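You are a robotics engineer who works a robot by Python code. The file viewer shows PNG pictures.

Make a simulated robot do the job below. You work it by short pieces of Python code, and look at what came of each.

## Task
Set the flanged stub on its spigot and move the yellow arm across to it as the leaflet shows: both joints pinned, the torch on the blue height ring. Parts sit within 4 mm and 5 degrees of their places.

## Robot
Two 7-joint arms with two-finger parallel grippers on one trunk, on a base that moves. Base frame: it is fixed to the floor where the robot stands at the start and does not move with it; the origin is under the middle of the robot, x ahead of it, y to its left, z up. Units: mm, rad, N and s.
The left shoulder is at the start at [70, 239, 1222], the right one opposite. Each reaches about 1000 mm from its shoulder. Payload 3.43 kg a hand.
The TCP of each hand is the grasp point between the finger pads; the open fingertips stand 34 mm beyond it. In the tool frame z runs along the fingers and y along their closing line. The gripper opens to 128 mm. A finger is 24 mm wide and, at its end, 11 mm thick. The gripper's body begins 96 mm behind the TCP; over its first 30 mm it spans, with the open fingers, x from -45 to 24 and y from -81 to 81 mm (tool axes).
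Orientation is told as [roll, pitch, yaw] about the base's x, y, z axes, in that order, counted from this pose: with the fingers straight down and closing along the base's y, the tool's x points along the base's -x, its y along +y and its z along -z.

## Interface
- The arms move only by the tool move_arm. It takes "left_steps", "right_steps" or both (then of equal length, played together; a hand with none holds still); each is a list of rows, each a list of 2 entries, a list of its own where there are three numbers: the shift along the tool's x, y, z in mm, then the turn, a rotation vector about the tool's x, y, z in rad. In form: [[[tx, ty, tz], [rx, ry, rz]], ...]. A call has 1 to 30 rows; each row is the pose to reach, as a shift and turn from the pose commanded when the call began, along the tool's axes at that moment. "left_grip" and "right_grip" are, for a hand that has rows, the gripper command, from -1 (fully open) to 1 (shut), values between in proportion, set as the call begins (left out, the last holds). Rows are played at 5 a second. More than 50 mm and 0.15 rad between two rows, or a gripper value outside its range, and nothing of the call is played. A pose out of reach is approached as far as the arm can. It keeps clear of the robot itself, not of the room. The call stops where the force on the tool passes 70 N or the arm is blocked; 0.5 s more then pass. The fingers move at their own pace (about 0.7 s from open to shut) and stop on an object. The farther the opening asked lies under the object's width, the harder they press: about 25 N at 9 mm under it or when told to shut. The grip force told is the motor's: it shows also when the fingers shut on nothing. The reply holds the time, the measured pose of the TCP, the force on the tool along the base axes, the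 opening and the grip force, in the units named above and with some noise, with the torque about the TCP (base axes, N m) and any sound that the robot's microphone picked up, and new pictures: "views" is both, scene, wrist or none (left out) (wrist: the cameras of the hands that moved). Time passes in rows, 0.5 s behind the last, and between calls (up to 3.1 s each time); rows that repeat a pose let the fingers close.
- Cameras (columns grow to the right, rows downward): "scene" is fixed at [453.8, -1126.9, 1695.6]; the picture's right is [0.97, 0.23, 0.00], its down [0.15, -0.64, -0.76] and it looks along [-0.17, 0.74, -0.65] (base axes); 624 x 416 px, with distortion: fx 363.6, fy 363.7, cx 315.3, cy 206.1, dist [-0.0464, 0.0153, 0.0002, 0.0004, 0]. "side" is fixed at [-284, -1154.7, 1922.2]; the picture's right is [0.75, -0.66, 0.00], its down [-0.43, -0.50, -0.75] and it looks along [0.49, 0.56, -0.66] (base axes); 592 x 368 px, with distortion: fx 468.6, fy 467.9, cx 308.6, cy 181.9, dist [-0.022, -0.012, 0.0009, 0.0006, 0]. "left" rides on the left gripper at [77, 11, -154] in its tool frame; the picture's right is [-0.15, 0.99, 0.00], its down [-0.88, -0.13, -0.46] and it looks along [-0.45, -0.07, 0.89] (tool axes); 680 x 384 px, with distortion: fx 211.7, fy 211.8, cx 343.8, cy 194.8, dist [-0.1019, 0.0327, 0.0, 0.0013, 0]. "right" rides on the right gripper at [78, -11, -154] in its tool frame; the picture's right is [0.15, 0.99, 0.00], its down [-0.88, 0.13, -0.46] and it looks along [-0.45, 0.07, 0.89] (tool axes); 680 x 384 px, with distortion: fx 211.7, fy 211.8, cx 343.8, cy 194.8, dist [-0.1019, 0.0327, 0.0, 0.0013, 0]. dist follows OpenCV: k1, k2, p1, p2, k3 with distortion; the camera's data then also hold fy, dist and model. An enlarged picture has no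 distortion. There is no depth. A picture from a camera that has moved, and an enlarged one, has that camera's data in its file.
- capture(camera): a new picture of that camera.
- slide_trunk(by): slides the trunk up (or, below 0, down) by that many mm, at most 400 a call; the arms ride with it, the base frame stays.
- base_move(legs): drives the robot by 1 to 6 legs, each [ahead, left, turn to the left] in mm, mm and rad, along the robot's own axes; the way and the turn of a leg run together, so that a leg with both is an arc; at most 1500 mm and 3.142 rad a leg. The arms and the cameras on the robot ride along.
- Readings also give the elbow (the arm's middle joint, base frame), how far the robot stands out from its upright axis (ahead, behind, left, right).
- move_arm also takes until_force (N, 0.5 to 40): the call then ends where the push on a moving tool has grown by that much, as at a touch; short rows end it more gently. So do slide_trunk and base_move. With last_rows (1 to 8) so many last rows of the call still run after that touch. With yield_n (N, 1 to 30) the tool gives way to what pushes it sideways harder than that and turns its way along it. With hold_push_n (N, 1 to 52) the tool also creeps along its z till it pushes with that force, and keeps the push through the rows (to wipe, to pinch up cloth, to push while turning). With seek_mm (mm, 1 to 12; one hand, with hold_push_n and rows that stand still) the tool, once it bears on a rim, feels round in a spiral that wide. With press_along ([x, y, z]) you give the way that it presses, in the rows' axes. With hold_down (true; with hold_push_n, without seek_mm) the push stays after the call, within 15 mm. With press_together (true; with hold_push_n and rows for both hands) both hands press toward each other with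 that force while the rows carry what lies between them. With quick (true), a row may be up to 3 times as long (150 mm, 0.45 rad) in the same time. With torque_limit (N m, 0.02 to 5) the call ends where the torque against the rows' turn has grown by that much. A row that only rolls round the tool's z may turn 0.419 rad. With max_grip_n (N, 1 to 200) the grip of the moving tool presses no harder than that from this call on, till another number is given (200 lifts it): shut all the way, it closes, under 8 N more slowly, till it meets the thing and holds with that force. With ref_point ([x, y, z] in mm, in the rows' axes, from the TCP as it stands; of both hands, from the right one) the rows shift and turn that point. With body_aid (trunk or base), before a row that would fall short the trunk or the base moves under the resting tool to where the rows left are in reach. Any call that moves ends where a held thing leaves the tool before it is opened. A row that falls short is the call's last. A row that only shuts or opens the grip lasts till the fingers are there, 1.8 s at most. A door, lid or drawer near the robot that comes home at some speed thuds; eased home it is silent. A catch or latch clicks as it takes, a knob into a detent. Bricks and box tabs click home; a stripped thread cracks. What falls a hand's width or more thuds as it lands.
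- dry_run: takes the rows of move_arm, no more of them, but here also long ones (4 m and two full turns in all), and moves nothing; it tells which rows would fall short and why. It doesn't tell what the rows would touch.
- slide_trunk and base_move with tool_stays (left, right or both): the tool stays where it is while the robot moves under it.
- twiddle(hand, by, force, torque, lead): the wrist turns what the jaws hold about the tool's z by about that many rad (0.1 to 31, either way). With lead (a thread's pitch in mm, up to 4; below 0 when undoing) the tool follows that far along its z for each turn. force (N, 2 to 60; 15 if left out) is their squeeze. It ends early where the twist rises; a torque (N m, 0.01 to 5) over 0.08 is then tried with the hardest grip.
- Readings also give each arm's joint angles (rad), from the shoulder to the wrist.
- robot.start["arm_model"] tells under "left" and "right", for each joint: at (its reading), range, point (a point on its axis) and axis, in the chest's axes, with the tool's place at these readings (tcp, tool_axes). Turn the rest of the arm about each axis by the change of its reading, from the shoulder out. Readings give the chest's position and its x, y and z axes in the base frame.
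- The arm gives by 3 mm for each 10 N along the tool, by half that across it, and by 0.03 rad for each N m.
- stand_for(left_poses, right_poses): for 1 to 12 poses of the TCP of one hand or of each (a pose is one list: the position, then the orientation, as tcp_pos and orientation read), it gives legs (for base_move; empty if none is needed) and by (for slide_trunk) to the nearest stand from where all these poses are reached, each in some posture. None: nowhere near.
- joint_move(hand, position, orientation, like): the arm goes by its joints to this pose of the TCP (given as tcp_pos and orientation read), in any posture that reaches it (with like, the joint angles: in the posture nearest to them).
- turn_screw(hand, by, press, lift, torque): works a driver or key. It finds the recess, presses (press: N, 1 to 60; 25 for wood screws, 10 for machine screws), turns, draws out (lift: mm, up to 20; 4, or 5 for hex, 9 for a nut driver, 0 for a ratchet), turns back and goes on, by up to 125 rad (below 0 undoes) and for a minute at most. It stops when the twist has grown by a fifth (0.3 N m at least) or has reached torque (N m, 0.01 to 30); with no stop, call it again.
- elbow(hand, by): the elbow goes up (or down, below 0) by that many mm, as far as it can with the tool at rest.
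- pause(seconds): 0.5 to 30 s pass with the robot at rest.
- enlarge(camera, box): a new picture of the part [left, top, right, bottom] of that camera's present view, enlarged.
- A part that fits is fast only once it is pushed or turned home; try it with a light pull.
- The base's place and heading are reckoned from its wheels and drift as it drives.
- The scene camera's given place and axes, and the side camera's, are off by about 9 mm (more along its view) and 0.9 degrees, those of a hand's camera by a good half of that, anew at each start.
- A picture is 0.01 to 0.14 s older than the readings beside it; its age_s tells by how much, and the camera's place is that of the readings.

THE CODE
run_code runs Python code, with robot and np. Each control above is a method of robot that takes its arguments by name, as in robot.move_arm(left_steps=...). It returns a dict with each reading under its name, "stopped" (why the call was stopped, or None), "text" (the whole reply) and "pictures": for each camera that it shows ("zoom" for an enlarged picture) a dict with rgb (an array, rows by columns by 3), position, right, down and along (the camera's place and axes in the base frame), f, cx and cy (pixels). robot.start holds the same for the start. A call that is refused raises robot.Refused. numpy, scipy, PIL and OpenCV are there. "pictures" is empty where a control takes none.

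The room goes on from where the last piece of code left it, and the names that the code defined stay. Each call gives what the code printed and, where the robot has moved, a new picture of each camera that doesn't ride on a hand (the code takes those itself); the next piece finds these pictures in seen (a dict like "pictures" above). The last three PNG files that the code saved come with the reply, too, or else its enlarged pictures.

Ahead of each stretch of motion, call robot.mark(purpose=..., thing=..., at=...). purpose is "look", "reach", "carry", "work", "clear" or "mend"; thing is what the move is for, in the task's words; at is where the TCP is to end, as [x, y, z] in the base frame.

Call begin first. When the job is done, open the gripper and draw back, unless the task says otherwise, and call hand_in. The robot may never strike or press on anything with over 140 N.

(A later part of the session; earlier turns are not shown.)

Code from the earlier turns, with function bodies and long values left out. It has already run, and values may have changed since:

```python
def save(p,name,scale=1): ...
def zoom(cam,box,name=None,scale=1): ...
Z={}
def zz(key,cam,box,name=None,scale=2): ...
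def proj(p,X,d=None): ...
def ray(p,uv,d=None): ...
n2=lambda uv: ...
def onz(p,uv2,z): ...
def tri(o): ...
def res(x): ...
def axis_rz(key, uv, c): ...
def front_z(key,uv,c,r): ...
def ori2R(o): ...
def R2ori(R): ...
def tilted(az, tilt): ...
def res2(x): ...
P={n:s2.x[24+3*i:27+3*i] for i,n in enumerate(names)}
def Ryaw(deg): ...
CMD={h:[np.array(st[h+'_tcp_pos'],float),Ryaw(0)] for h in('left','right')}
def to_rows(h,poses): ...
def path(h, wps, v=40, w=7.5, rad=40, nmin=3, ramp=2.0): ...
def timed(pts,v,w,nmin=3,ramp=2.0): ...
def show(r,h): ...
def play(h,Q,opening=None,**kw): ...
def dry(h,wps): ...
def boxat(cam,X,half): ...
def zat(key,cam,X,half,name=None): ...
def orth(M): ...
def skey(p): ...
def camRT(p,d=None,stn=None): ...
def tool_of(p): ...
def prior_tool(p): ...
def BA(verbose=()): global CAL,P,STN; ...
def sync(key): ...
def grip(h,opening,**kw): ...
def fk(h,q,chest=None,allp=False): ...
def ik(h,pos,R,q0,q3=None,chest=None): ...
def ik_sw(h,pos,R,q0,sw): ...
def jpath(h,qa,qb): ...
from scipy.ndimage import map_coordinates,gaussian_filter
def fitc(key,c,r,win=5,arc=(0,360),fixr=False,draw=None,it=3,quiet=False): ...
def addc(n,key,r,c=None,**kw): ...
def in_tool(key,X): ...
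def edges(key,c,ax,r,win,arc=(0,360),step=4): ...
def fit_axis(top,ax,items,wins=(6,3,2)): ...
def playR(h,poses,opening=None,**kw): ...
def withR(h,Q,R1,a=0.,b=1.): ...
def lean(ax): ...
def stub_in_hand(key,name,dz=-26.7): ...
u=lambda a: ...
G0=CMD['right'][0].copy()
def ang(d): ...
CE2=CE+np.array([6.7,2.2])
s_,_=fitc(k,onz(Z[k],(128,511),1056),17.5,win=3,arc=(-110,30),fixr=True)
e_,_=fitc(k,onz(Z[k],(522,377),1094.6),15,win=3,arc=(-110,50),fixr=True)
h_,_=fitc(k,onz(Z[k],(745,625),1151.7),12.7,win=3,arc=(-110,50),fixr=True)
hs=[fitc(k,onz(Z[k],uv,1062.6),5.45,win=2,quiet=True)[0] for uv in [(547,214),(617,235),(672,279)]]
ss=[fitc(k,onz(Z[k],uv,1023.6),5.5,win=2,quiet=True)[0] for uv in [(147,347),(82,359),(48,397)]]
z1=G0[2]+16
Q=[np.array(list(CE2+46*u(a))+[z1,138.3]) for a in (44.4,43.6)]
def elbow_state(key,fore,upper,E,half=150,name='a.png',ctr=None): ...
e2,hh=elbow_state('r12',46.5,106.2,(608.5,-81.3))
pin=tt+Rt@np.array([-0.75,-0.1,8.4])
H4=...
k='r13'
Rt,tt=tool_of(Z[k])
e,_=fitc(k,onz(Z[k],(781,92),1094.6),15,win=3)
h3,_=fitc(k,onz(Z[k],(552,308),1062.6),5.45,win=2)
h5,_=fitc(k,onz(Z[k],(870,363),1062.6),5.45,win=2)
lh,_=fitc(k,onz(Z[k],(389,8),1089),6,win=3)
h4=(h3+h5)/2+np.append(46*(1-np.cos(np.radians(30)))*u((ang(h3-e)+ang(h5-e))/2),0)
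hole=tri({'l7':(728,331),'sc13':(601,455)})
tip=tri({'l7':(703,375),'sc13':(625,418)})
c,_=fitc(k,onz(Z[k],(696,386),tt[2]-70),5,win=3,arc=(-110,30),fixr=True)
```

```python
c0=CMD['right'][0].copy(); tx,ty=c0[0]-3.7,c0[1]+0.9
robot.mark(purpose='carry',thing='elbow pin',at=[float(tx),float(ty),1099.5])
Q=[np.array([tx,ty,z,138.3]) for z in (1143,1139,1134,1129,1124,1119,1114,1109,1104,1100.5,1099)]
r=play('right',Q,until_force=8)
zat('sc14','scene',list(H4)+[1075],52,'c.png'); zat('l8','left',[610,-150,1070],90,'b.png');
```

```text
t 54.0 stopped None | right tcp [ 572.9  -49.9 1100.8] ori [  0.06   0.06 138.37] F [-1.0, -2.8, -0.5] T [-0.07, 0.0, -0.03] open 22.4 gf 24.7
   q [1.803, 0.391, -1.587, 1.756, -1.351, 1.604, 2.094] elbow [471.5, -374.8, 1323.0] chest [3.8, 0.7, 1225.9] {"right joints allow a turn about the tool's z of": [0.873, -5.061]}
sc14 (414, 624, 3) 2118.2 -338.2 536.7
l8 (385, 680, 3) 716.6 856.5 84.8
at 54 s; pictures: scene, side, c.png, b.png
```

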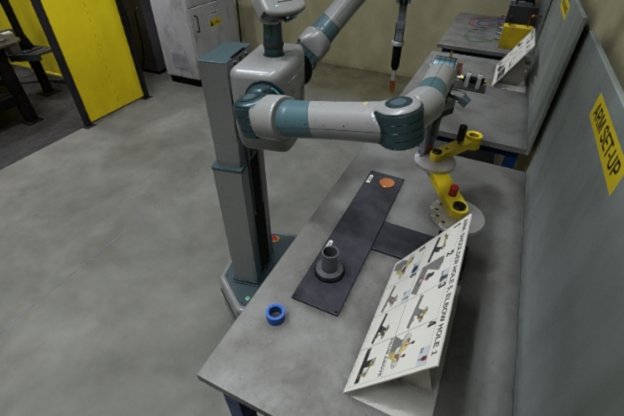

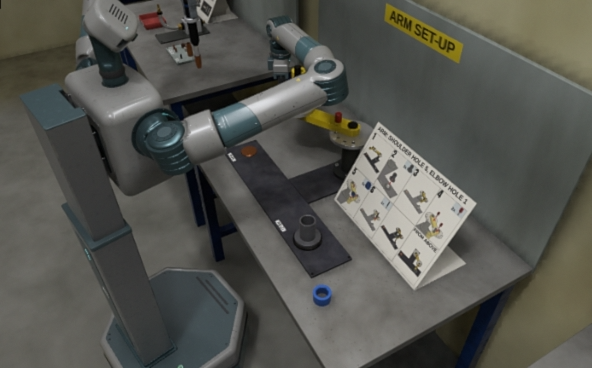

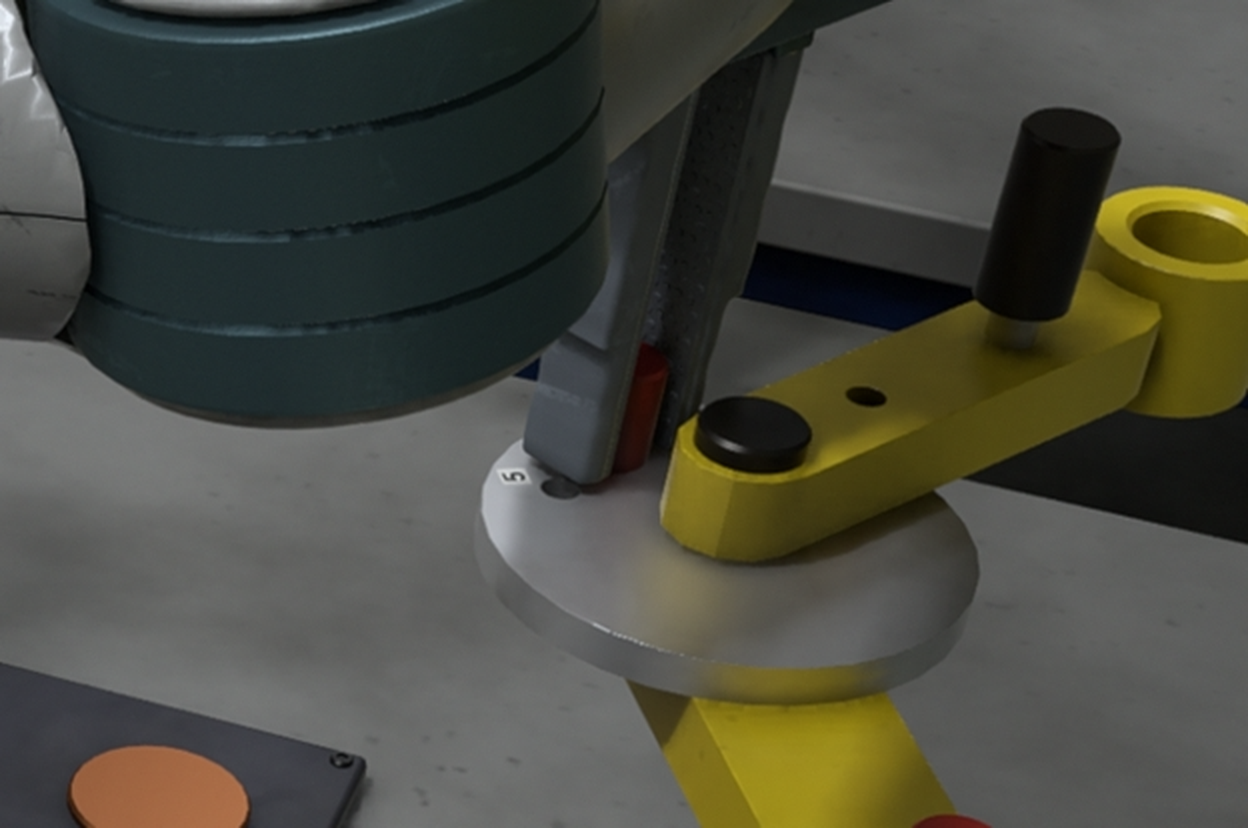

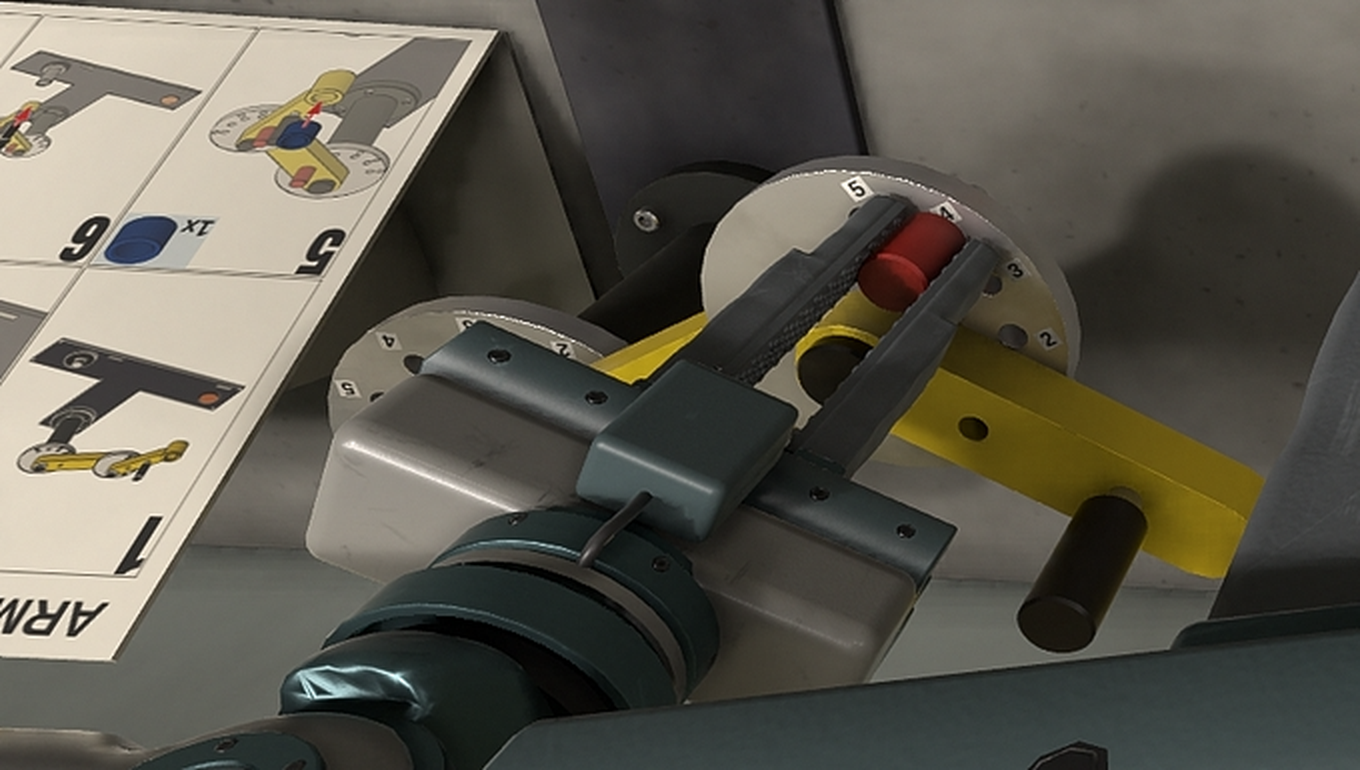

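```python
c0=CMD['right'][0].copy()
robot.mark(purpose='clear',thing='elbow pin',at=[float(a) for a in c0])
r=grip('right',42)
robot.mark(purpose='reach',thing='shoulder pin',at=[653,-239.3,1087])
r=play('right',path('right',[[c0[0],c0[1],1160,138.3],[653,-238,1155,138.3],[653,-238,1126,138.3]],v=36,rad=[24,28]))
zat('r14','right',[650,-262,1050],105,'a.png'); zat('l9','left',[620,-120,1070],100,'b.png'); zat('sc15','scene',[620,-130,1075],70,'c.png');
```

```text
t 54.5 stopped None | right tcp [ 571.3  -47.4 1099.9] ori [  0.29   0.11 138.43] F [0.6, -0.5, -0.4] T [-0.01, 0.0, -0.03] open 41.5 gf 0.0
   q [1.803, 0.389, -1.587, 1.758, -1.349, 1.604, 2.096] elbow [466.0, -371.7, 1320.3] chest [5.6, 2.0, 1228.2] {'left_mean force': [0.12, -0.03, -5.39], 'right_mean force': [0.06, -0.81, -0.11], "right joints allow a turn about the tool's z of": [0.873, -5.061]}
t 57.7 stopped None | right tcp [ 654.1 -240.5 1127.8] ori [  0.17   0.11 138.43] F [-0.7, -0.4, 0.3] T [0.0, -0.03, -0.01] open 41.5 gf 0.2
   q [1.803, 0.668, -1.566, 1.553, -1.395, 1.723, 1.625] elbow [417.0, -478.2, 1309.7] chest [5.7, 0.7, 1226.4] {"right joints allow a turn about the tool's z of": [1.396, -4.538]}
r14 (385, 680, 3) 652.3 269.8 323.5
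l9 (385, 680, 3) 651.1 775.0 89.5
sc15 (414, 624, 3) 1589.3 -243.7 387.0
at 58 s; pictures: scene, side, a.png, b.png, c.png
```

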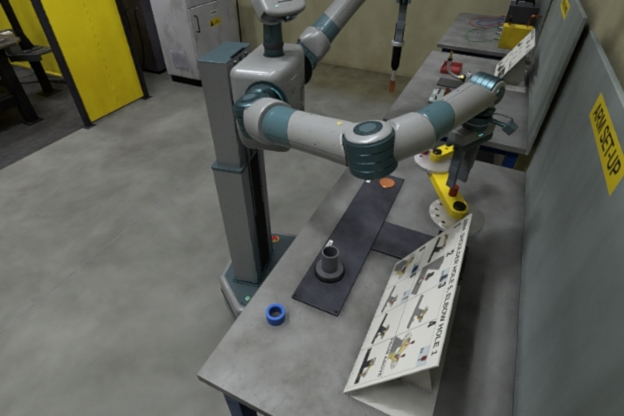

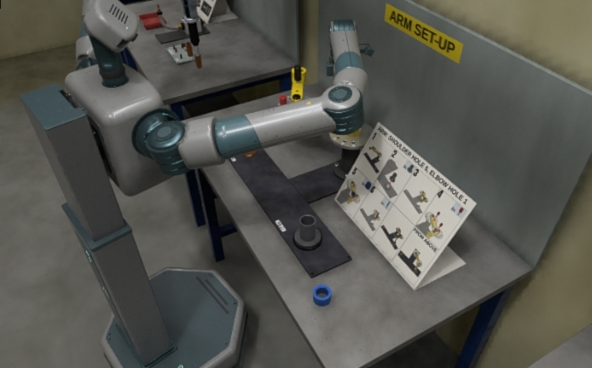

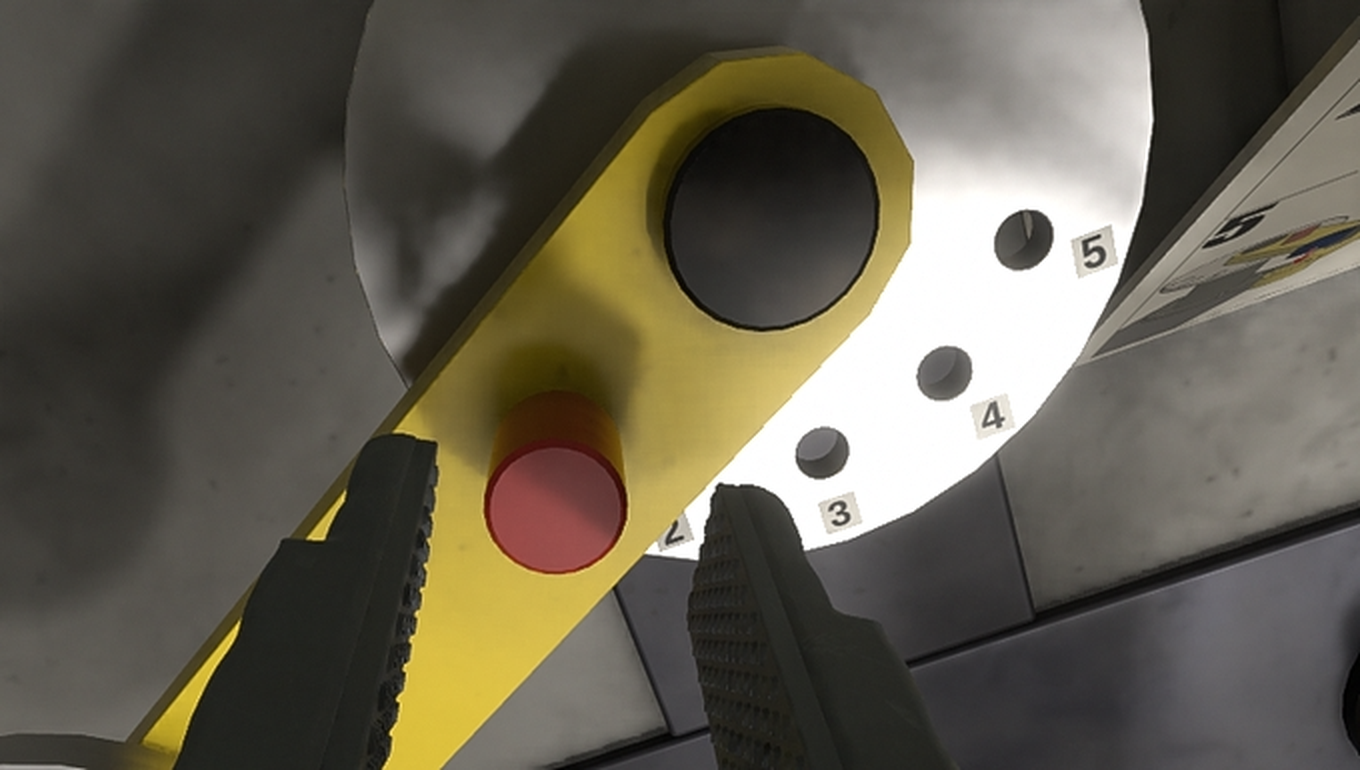

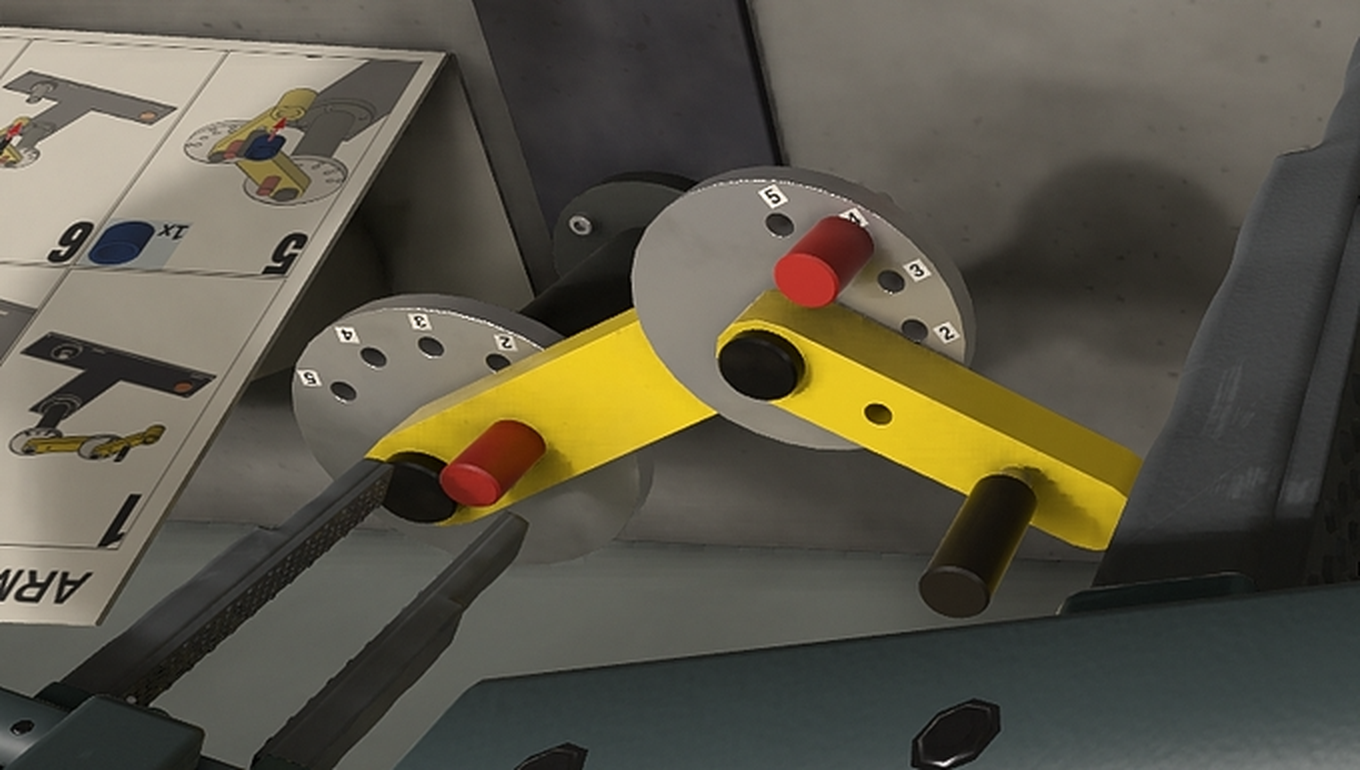

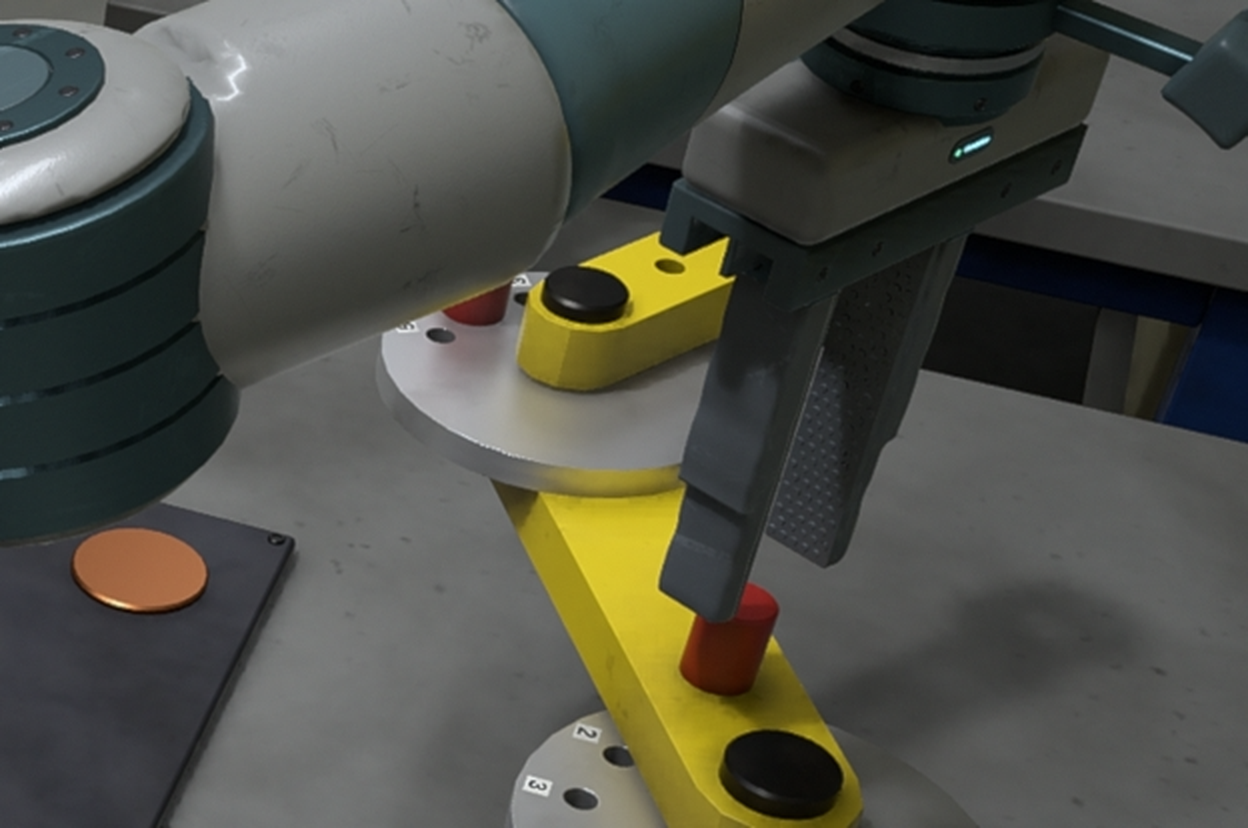

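```python
k='r14'; Rt,tt=tool_of(Z[k]); print(tt,np.degrees(R2ori(Rt)))
sp,_=fitc(k,onz(Z[k],(556,507),1078.6),12,win=3); sc,_=fitc(k,onz(Z[k],(772,219),1055.9),17.5,win=3)
hs=[fitc(k,onz(Z[k],uv,1023.6),5.45,win=2)[0] for uv in [(822,452),(944,373),(1023,239)]]
print('pin rel',sp-tt,'angle',ang(sp-sc),np.linalg.norm((sp-sc)[:2]),[(round(ang(h-sc)%360,2),round(np.linalg.norm((h-sc)[:2]),2)) for h in hs])
print('link',ang(onz(Z[k],(440,400),1050)-onz(Z[k],(635,130),1050)),ang(onz(Z[k],(442,768),1050)-onz(Z[k],(860,325),1050)))
S_=sc[:2]
dry('right',[list(S_+55*u(107.5))+[1087,138.3]]+[list(S_+55*u(107.5+a))+[1102,138.3+a] for a in (0,20,40,60,80,100,122)]);
```

```text
[ 653.28 -240.76 1127.05] [  0.16   0.14 138.19]
r14 c [ 653.16 -238.59 1078.6 ] r 12.01 n 121 / 120 med 0.07
r14 c [ 668.55 -291.69 1055.9 ] r 17.98 n 121 / 120 med 0.06
r14 c [ 615.23 -280.1  1023.6 ] r 5.58 n 121 / 120 med 0.08
r14 c [ 616.65 -308.46 1023.6 ] r 5.57 n 121 / 120 med 0.07
r14 c [ 632.04 -332.31 1023.6 ] r 5.64 n 121 / 120 med 0.04
pin rel [ -0.12   2.17 -48.45] angle 106.17303077579665 55.284284813971055 [(167.74, np.float64(54.57)), (197.91, np.float64(54.55)), (228.05, np.float64(54.62))]
link 110.21279844281668 106.930324548054
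every row is in reach
at 58 s; pictures: scene, side
```

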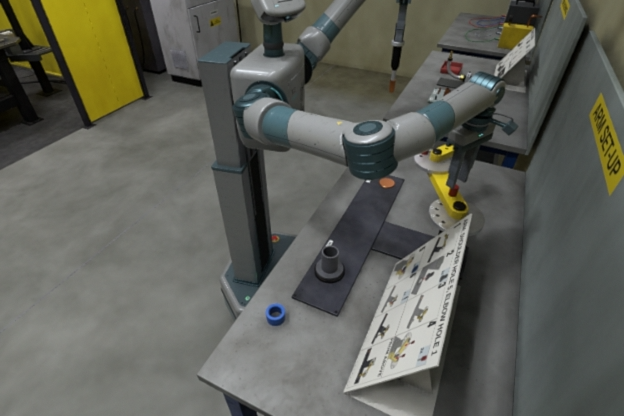

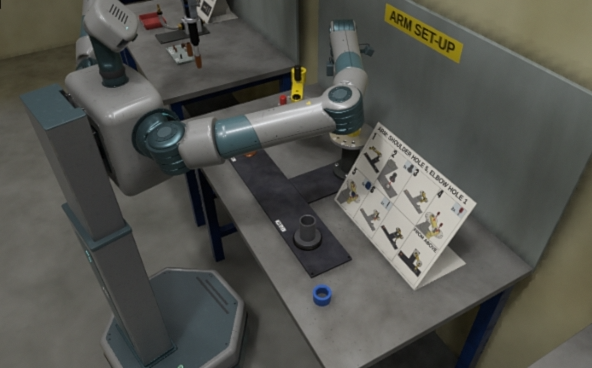

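```python
CMD['right']=[np.array([tt[0],tt[1],1127.4]),Ryaw(138.3)]
robot.mark(purpose='reach',thing='shoulder pin',at=[float(sp[0]),float(sp[1]),1087])
r=play('right',path('right',[[sp[0],sp[1],1108,138.3],[sp[0],sp[1],1087,138.3]],v=16,rad=8))
if not r['stopped'] and np.linalg.norm(r['right_contact_force'])<4: r=grip('right',0)
k='r15'; p=zat(k,'right',[650,-262,1050],105,'a.png'); Rt,tt=tool_of(p); print(tt)
c,_=fitc(k,[tt[0],tt[1],1078.6],12,win=6); PT=Rt.T@(c-tt); print('pin in tool',PT)
c2,_=fitc(k,sc,18,win=6); print(c2-tt,ang(c-c2),np.linalg.norm((c-c2)[:2]))
h2=[fitc(k,h,5.55,win=5)[0] for h in hs]; print([(h[:2]-55*u(a)-tt[:2]) for h,a in zip(h2,(168.1,198.1,228.1))])
```

```text
t 59.0 stopped None | right tcp [ 654.5 -236.8 1087. ] ori [  0.29   0.   138.31] F [0.3, 0.4, 0.3] T [-0.02, 0.02, 0.0] open 41.5 gf 0.2
   q [1.758, 0.675, -1.602, 1.585, -1.428, 1.655, 1.641] elbow [417.6, -481.2, 1291.3] chest [5.8, 0.7, 1226.9] {"right joints allow a turn about the tool's z of": [1.396, -4.538]}
t 59.6 stopped None | right tcp [ 653.9 -238.1 1085.3] ori [  0.    -0.17 138.31] F [-2.1, -2.7, 0.3] T [-0.17, 0.13, -0.03] open 22.8 gf 25.1
   q [1.758, 0.679, -1.6, 1.588, -1.426, 1.653, 1.641] elbow [421.0, -482.8, 1293.0] chest [5.4, 0.2, 1226.9] {'left_mean force': [0.11, 0.2, -5.43], 'right_mean force': [-0.79, -1.51, 0.31], "right joints allow a turn about the tool's z of": [1.396, -4.538]}
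r15 (385, 680, 3) 653.5 249.6 284.7
[ 654.12 -239.02 1085.85]
r15 c [ 654.65 -239.2  1078.6 ] r 12.04 n 106 / 120 med 0.07
pin in tool [ 0.52 -0.22  7.25]
r15 c [ 670.26 -292.04 1055.9 ] r 17.97 n 121 / 120 med 0.05
[ 16.14 -53.02 -29.95] 106.45104265605735 55.0994687251565
r15 c [ 617.19 -280.45 1023.6 ] r 5.6 n 121 / 120 med 0.04
r15 c [ 618.7  -308.72 1023.6 ] r 5.63 n 121 / 120 med 0.04
r15 c [ 634.15 -332.49 1023.6 ] r 5.64 n 121 / 120 med 0.06
[array([ 16.89, -52.78]), array([ 16.86, -52.62]), array([ 16.76, -52.53])]
at 60 s; pictures: scene, side, a.png
```

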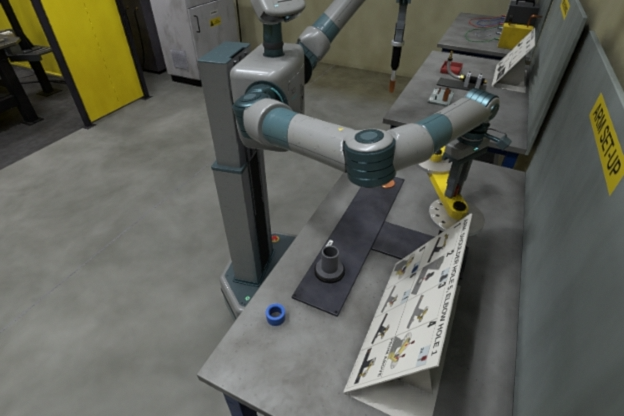

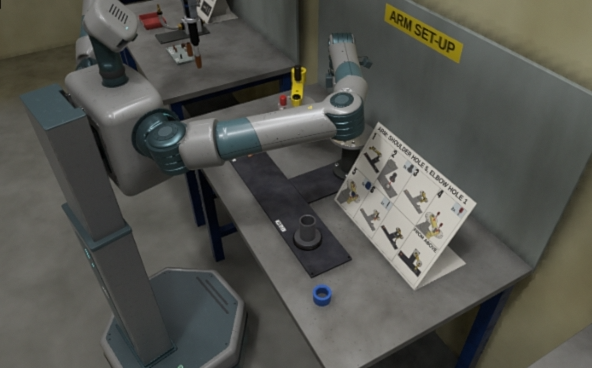

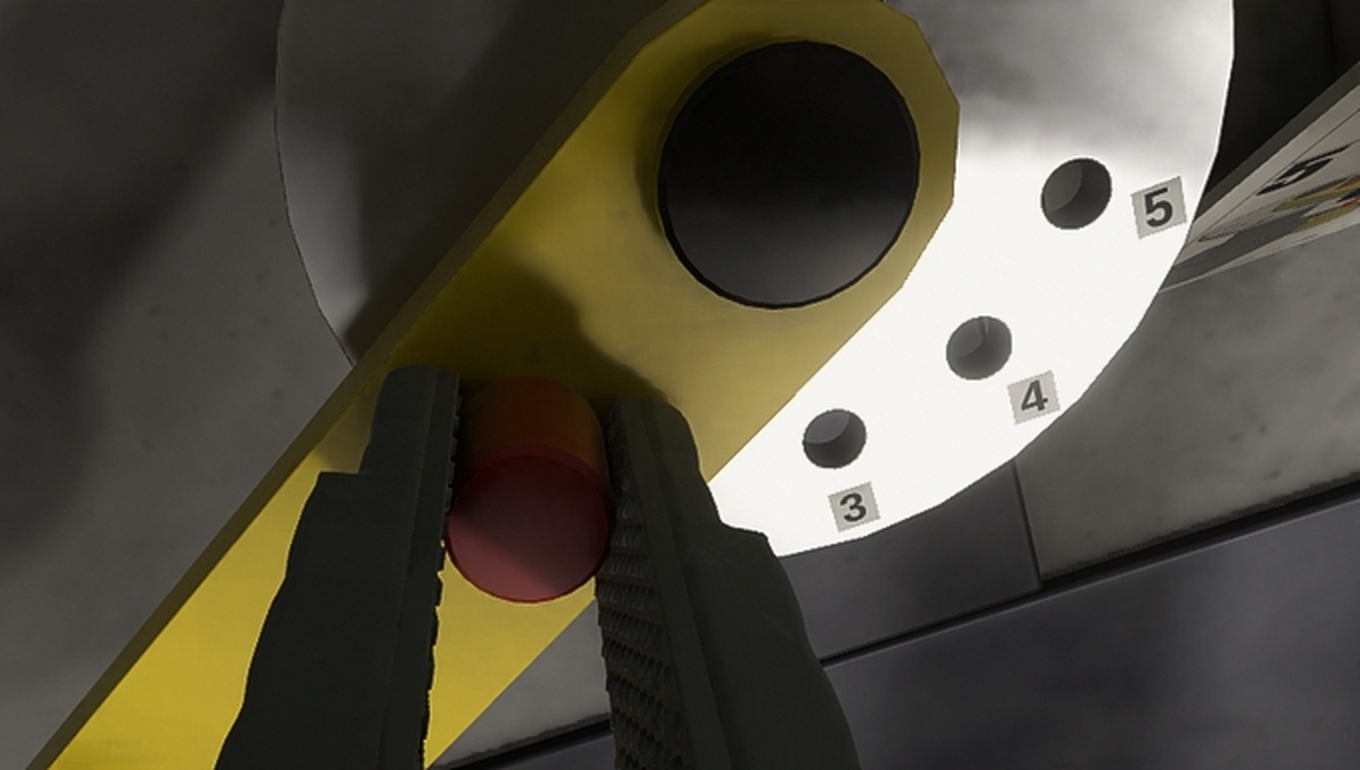

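```python
G1=CMD['right'][0].copy(); CS=G1[:2]+np.array([15.9,-53.6]); a0=107.3; RS=55.4; zs=G1[2]+14.5
sq=lambda a,z=None:np.array(list(CS+RS*u(a))+[zs if z is None else z,138.3+a-a0])
robot.mark(purpose='work',thing='yellow arm (shoulder joint, by its lifted pin)',at=[float(v) for v in sq(228)[:3]])
A=[a0+1,a0+4]+list(np.linspace(a0+8.5,222.5,22))+[226,227.5]
Q=[sq(a0,G1[2]+d) for d in (3,8,12,14.5)]+[sq(a) for a in A]
r=play('right',Q,until_force=25)
zat('r16','right',[640,-320,1050],105,'a.png'); zat('l10','left',[490,-380,1070],70,'b.png'); zat('sc16','scene',[440,-430,1050],100,'c.png');
```

```text
t 66.2 stopped None | right tcp [ 631.9 -330.8 1100.3] ori [  -0.57    0.23 -101.53] F [-3.5, 1.1, 0.1] T [0.1, 0.17, 0.01] open 22.7 gf 25.1
   q [1.724, 0.857, -1.504, 1.625, -1.452, 1.747, -0.588] elbow [370.6, -545.1, 1275.5] chest [4.7, 0.2, 1228.2] {"right joints allow a turn about the tool's z of": [3.491, -2.269]}
r16 (385, 680, 3) 655.9 296.4 310.7
l10 (385, 680, 3) 946.6 1503.4 189.0
sc16 (414, 624, 3) 1121.2 141.1 140.2
at 66 s; pictures: scene, side, a.png, b.png, c.png
```

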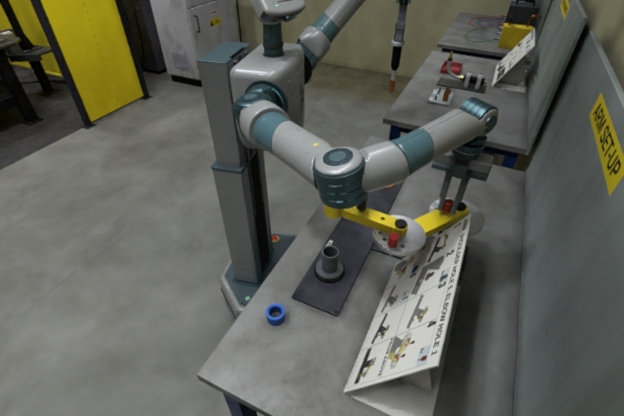

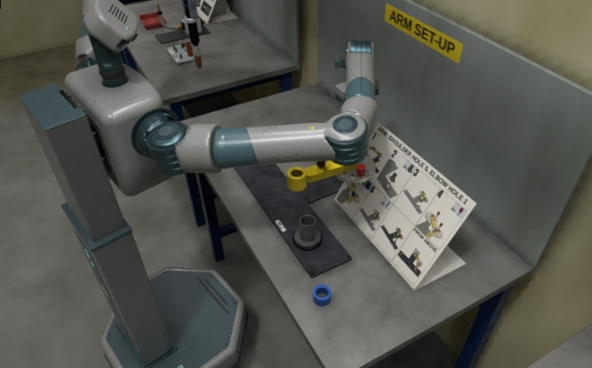

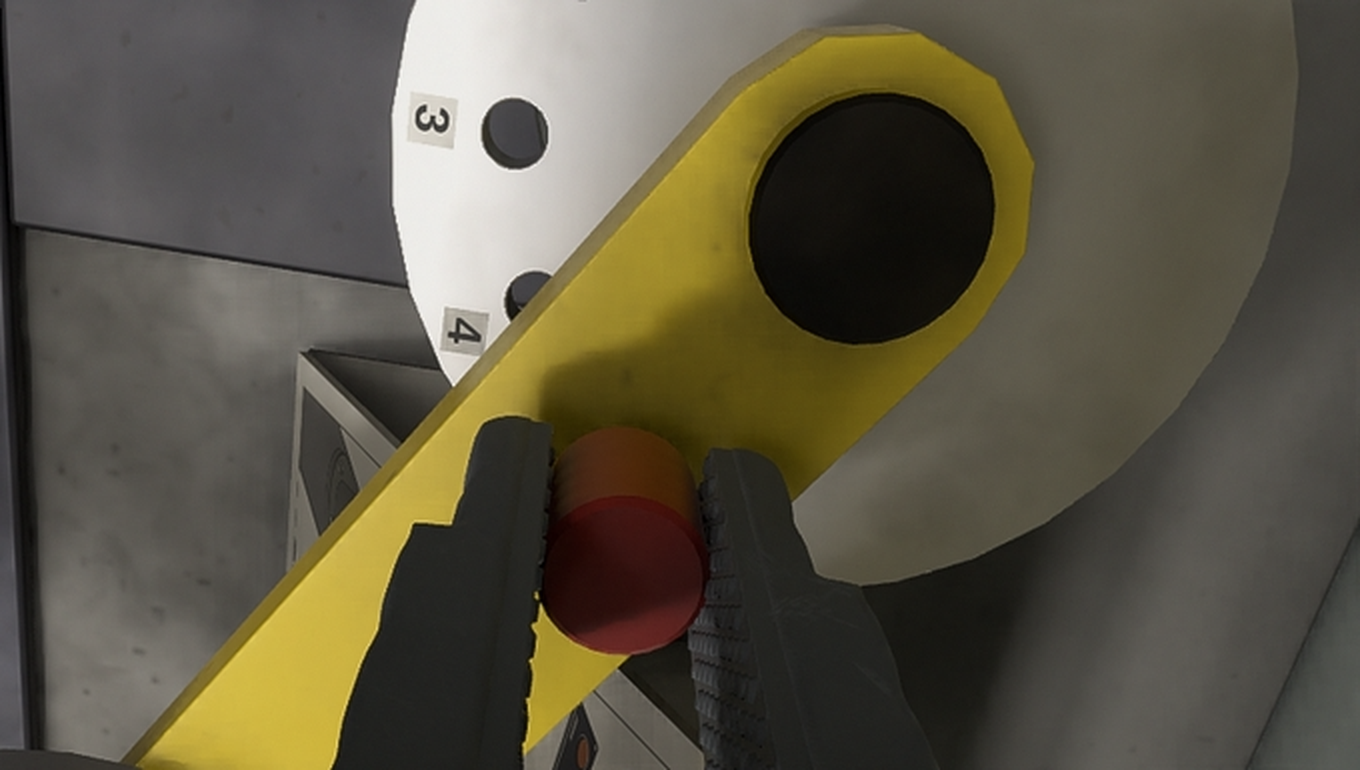

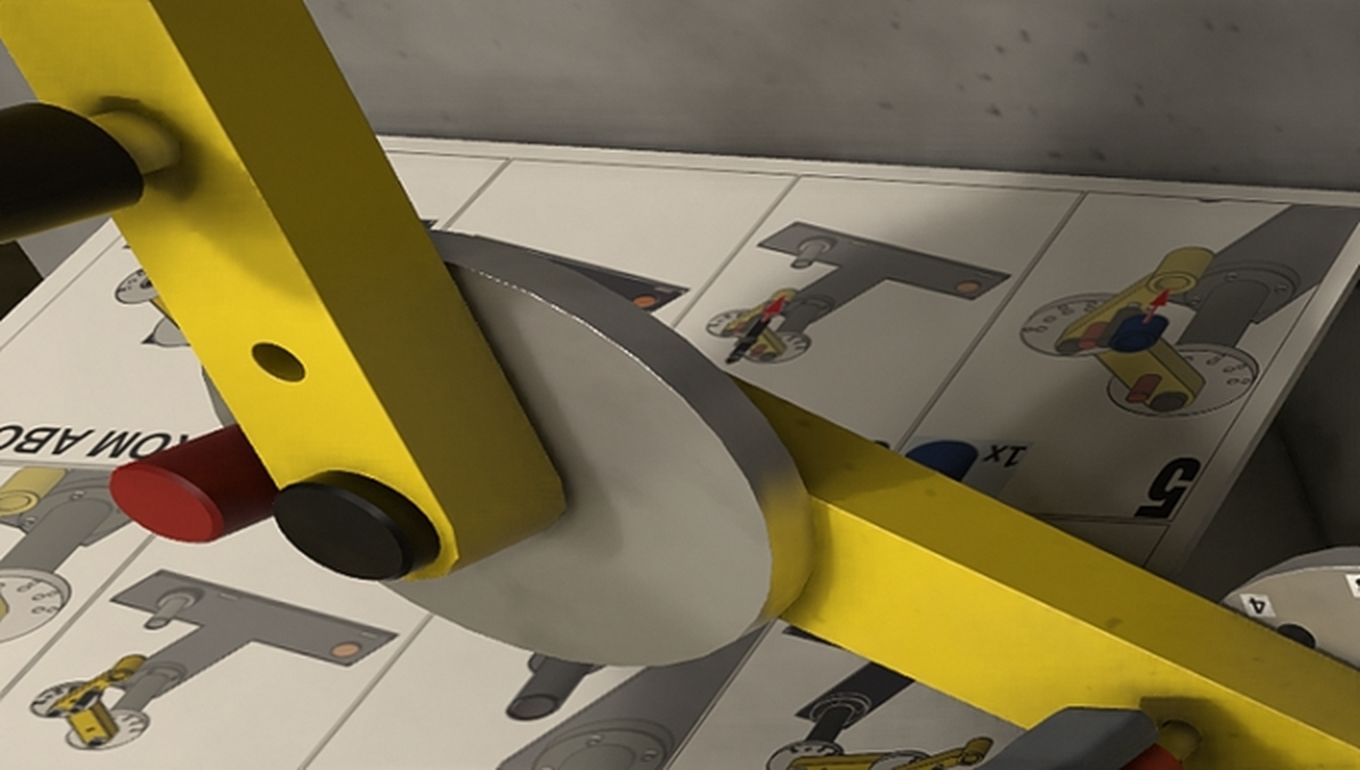

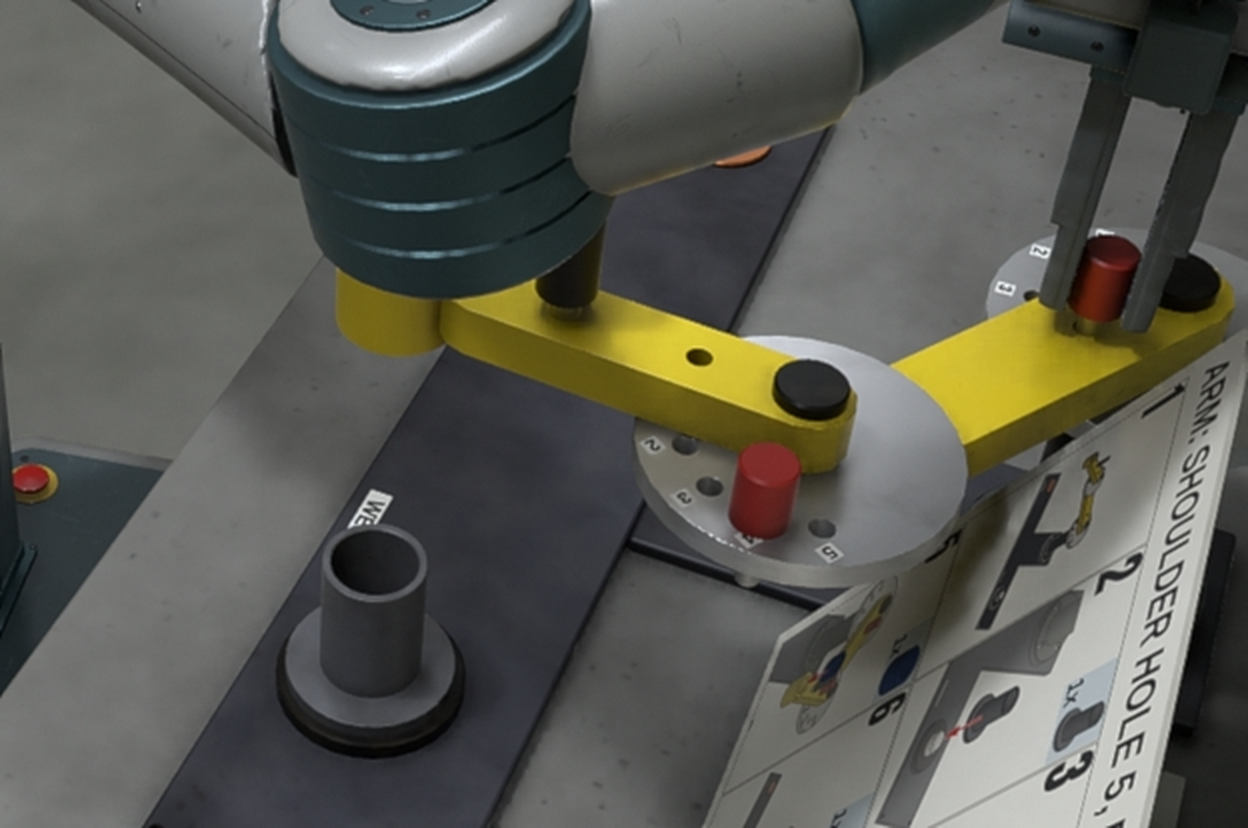

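```python
zat('sc17','scene',[500,-445,1085],52,'a.png'); zat('sd17','side',[420,-430,1085],50,'b.png')
S=P['shcap'][:2]; A1=ang(P['elcap']-P['shcap']); print('start upper',A1,'plate',ang(P['scrC']-P['scrA']),ang(P['scrD']-P['scrB']))
ET=S+220*u(A1+120); HT=ET+180*u(A1+60); print('targets',ET,HT,'from spigot',HT-P['spig'][:2])
def seek_c(key,cands,r,**kw):
    best=None
    for c in cands:
        p=Z[key]
        if 'g' not in p: p['g']=gaussian_filter(np.sqrt(p['rgb'].astype(float)),(0.7,0.7,0))
        th=np.radians(np.arange(0,360,5)); U=np.stack([np.cos(th),np.sin(th),0*th],1)
        a=proj(p,c+(r-.6)*U);b=proj(p,c+(r+.6)*U)
        sc_=np.minimum(np.linalg.norm([map_coordinates(p['g'][...,ch],a.T[::-1],order=1,mode='nearest')-map_coordinates(p['g'][...,ch],b.T[::-1],order=1,mode='nearest') for ch in range(3)],axis=0),1.5).sum()
        if best is None or sc_>best[0]: best=(sc_,c)
    return fitc(key,best[1],r,**kw)
ref,_=fitc('sc_el',list(P['elcap'][:2])+[1094.6],15,win=3,arc=(-10,170),fixr=True); print('ref err',ref[:2]-P['elcap'][:2])
e,_=fitc('sc17',onz(Z['sc16'],(812,384),1095),15,win=4,arc=(-5,175),fixr=True); print('scene: upper',ang(e[:2]-S)%360,np.linalg.norm(e[:2]-S))
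hh,_=seek_c('sd17',[np.append(e[:2]+180*u(a),1098.5) for a in np.arange(160,172,.2)],27,win=3); print('side: fore',ang(hh-e),np.linalg.norm((hh-e)[:2]))
k='r16'; Rt,tt=tool_of(Z[k]); c2,_=fitc(k,onz(Z[k],(872,219),1055.9),18,win=3); h3,_=fitc(k,onz(Z[k],(515,133),1023.6),5.55,win=3); c,_=fitc(k,[tt[0],tt[1],tt[2]-7.25],12,win=6)
print('pin in tool',Rt.T@(c-tt),'pin',ang(c-c2)%360,np.linalg.norm((c-c2)[:2]),'h3',ang(h3-c2),np.linalg.norm((h3-c2)[:2]),'edge',ang(onz(Z[k],(530,750),1050)-onz(Z[k],(976,326),1050))%360)
```

```text
sc17 (414, 624, 3) 2138.3 -159.4 95.0
sd17 (373, 592, 3) 2773.0 192.7 257.1
start upper 108.11274843231458 plate 78.00507616316402 78.0074249379204
targets [ 522.79 -455.57] [ 346.65 -418.49] from spigot [ 4.95 21.07]
sc_el c [ 601.49  -80.6  1094.6 ] r 15.0 n 34 / 60 med 0.36
ref err [0.19 2.14]
sc17 c [ 512.48 -445.72 1095.  ] r 15.0 n 61 / 60 med 0.13
scene: upper 224.39733203083483 220.0164128700442
sd17 c [ 339.97 -396.67 1098.5 ] r 26.81 n 116 / 120 med 0.15
side: fore 164.12962430357578 179.3377240390451
r16 c [ 669.26 -293.33 1055.9 ] r 18.06 n 121 / 120 med 0.06
r16 c [ 614.83 -281.7  1023.6 ] r 5.62 n 121 / 120 med 0.06
r16 c [ 630.88 -331.92 1093.64] r 12.01 n 100 / 120 med 0.07
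pin in tool [ 0.52 -0.08  7.25] pin 225.15709859274733 54.424387866903984 h3 167.94228682204053 55.66036961248395 edge 224.8787864555336
at 66 s; pictures: a.png, b.png
```

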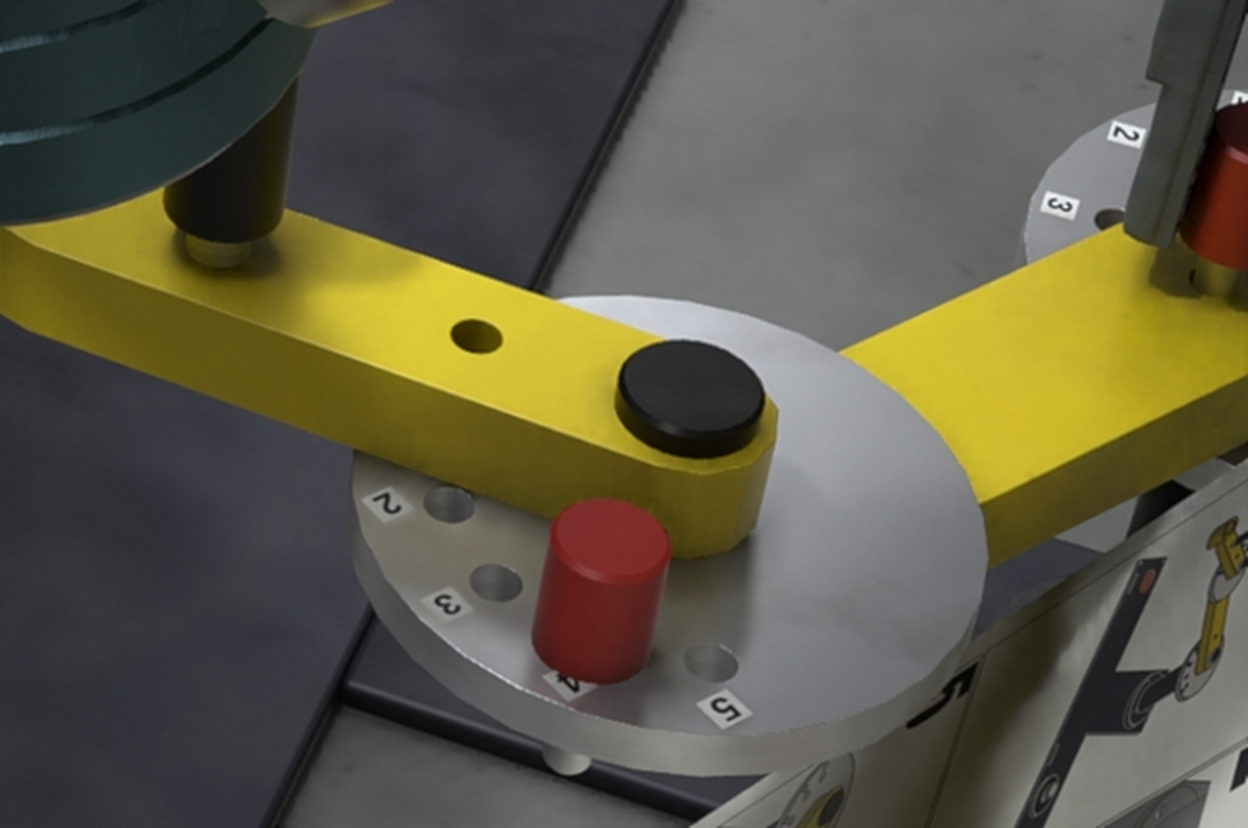

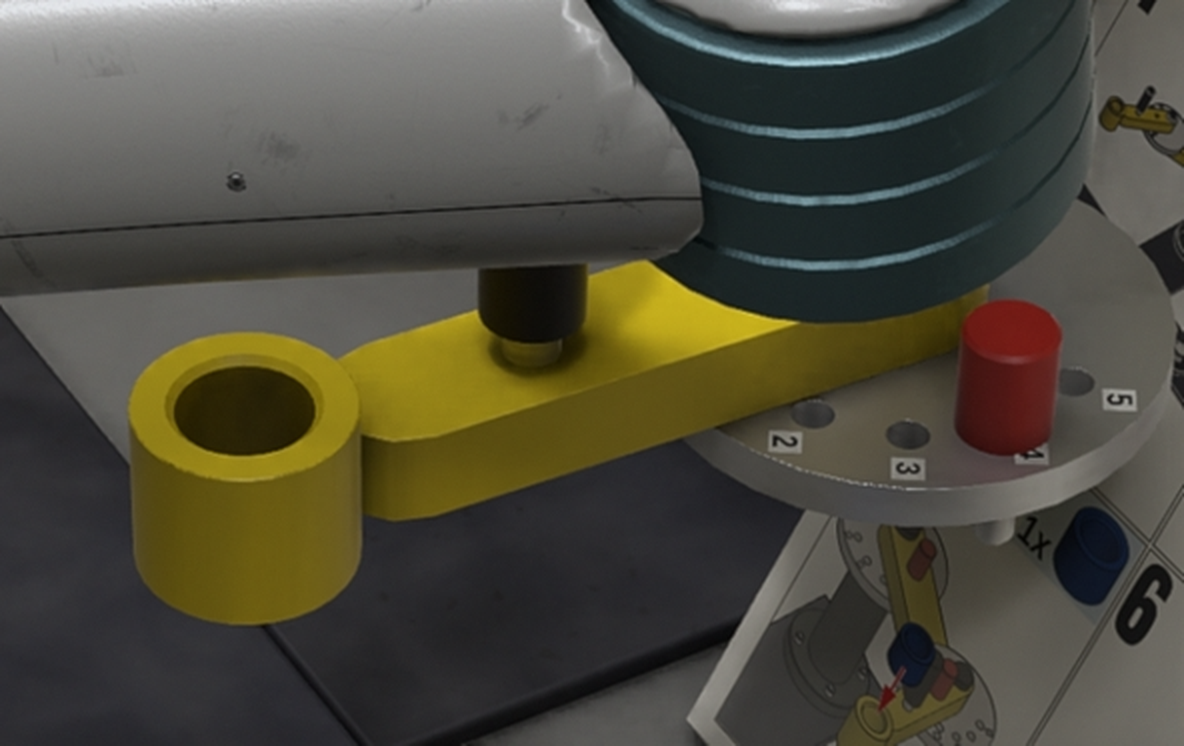

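```python
r=play('right',[sq(228.7),sq(230.1),sq(230.9)])
def arm_state(tag,save_=True):
    zat('sc'+tag,'scene',[500,-445,1085],52,'a.png' if save_ else None); zat('sd'+tag,'side',[420,-430,1085],50,'b.png' if save_ else None)
    e,_=seek_c('sc'+tag,[np.append(S+220*u(a),1062.6) for a in np.arange(224,232,.1)],65.6,win=2,arc=(-10,70),fixr=True,quiet=True)
    e,_=fitc('sc'+tag,np.append(S+220*u(ang(e[:2]-S)),1095),15,win=4,arc=(-5,175),fixr=True)
    hh,_=seek_c('sd'+tag,[np.append(e[:2]+180*u(a),1098.5) for a in np.arange(162,174,.2)],27,win=3)
    print('upper',ang(e[:2]-S)%360,np.linalg.norm(e[:2]-S),'fore',ang(hh-e),np.linalg.norm((hh-e)[:2]),'holder err',hh[:2]-HT); return e,hh
HT=P['spig'][:2]+22.3*u(78); ET=S+220*u(228)
e,hh=arm_state('18')
if abs(ang(e[:2]-S)%360-228)<1.0:
    robot.mark(purpose='work',thing='shoulder pin (into hole 5)',at=[632.8,-332.9,1086])
    r=play('right',[sq(229.6,zs-1),sq(229.3,zs-4),sq(229.3,zs-8),sq(229.3,zs-11.5),sq(229.3,zs-14),sq(229.3,zs-15.5),sq(229.3,zs-16.5)],until_force=8)
    e,hh=arm_state('19'); zat('sc19p','scene',[633,-333,1060],52,'c.png')
```

```text
t 67.1 stopped None | right tcp [ 633.5 -332.7 1100.8] ori [ -0.57   0.17 -98.03] F [-3.9, 1.0, -1.1] T [0.07, 0.2, -0.02] open 22.7 gf 25.0
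   q [1.721, 0.857, -1.501, 1.618, -1.456, 1.749, -0.654] elbow [370.6, -545.1, 1275.5] chest [4.6, 0.2, 1228.2] {"right joints allow a turn about the tool's z of": [3.665, -2.269]}
sc18 (414, 624, 3) 2138.3 -159.4 95.0
sd18 (373, 592, 3) 2773.0 192.7 257.1
sc18 c [ 519.52 -452.64 1095.  ] r 15.0 n 60 / 60 med 0.09
sd18 c [ 345.01 -411.31 1098.5 ] r 26.75 n 110 / 120 med 0.16
upper 226.96864870472527 220.04738168069653 fore 166.6763941051062 179.33108351265906 holder err [-1.32  6.43]
at 67 s; pictures: scene, side, a.png, b.png
```

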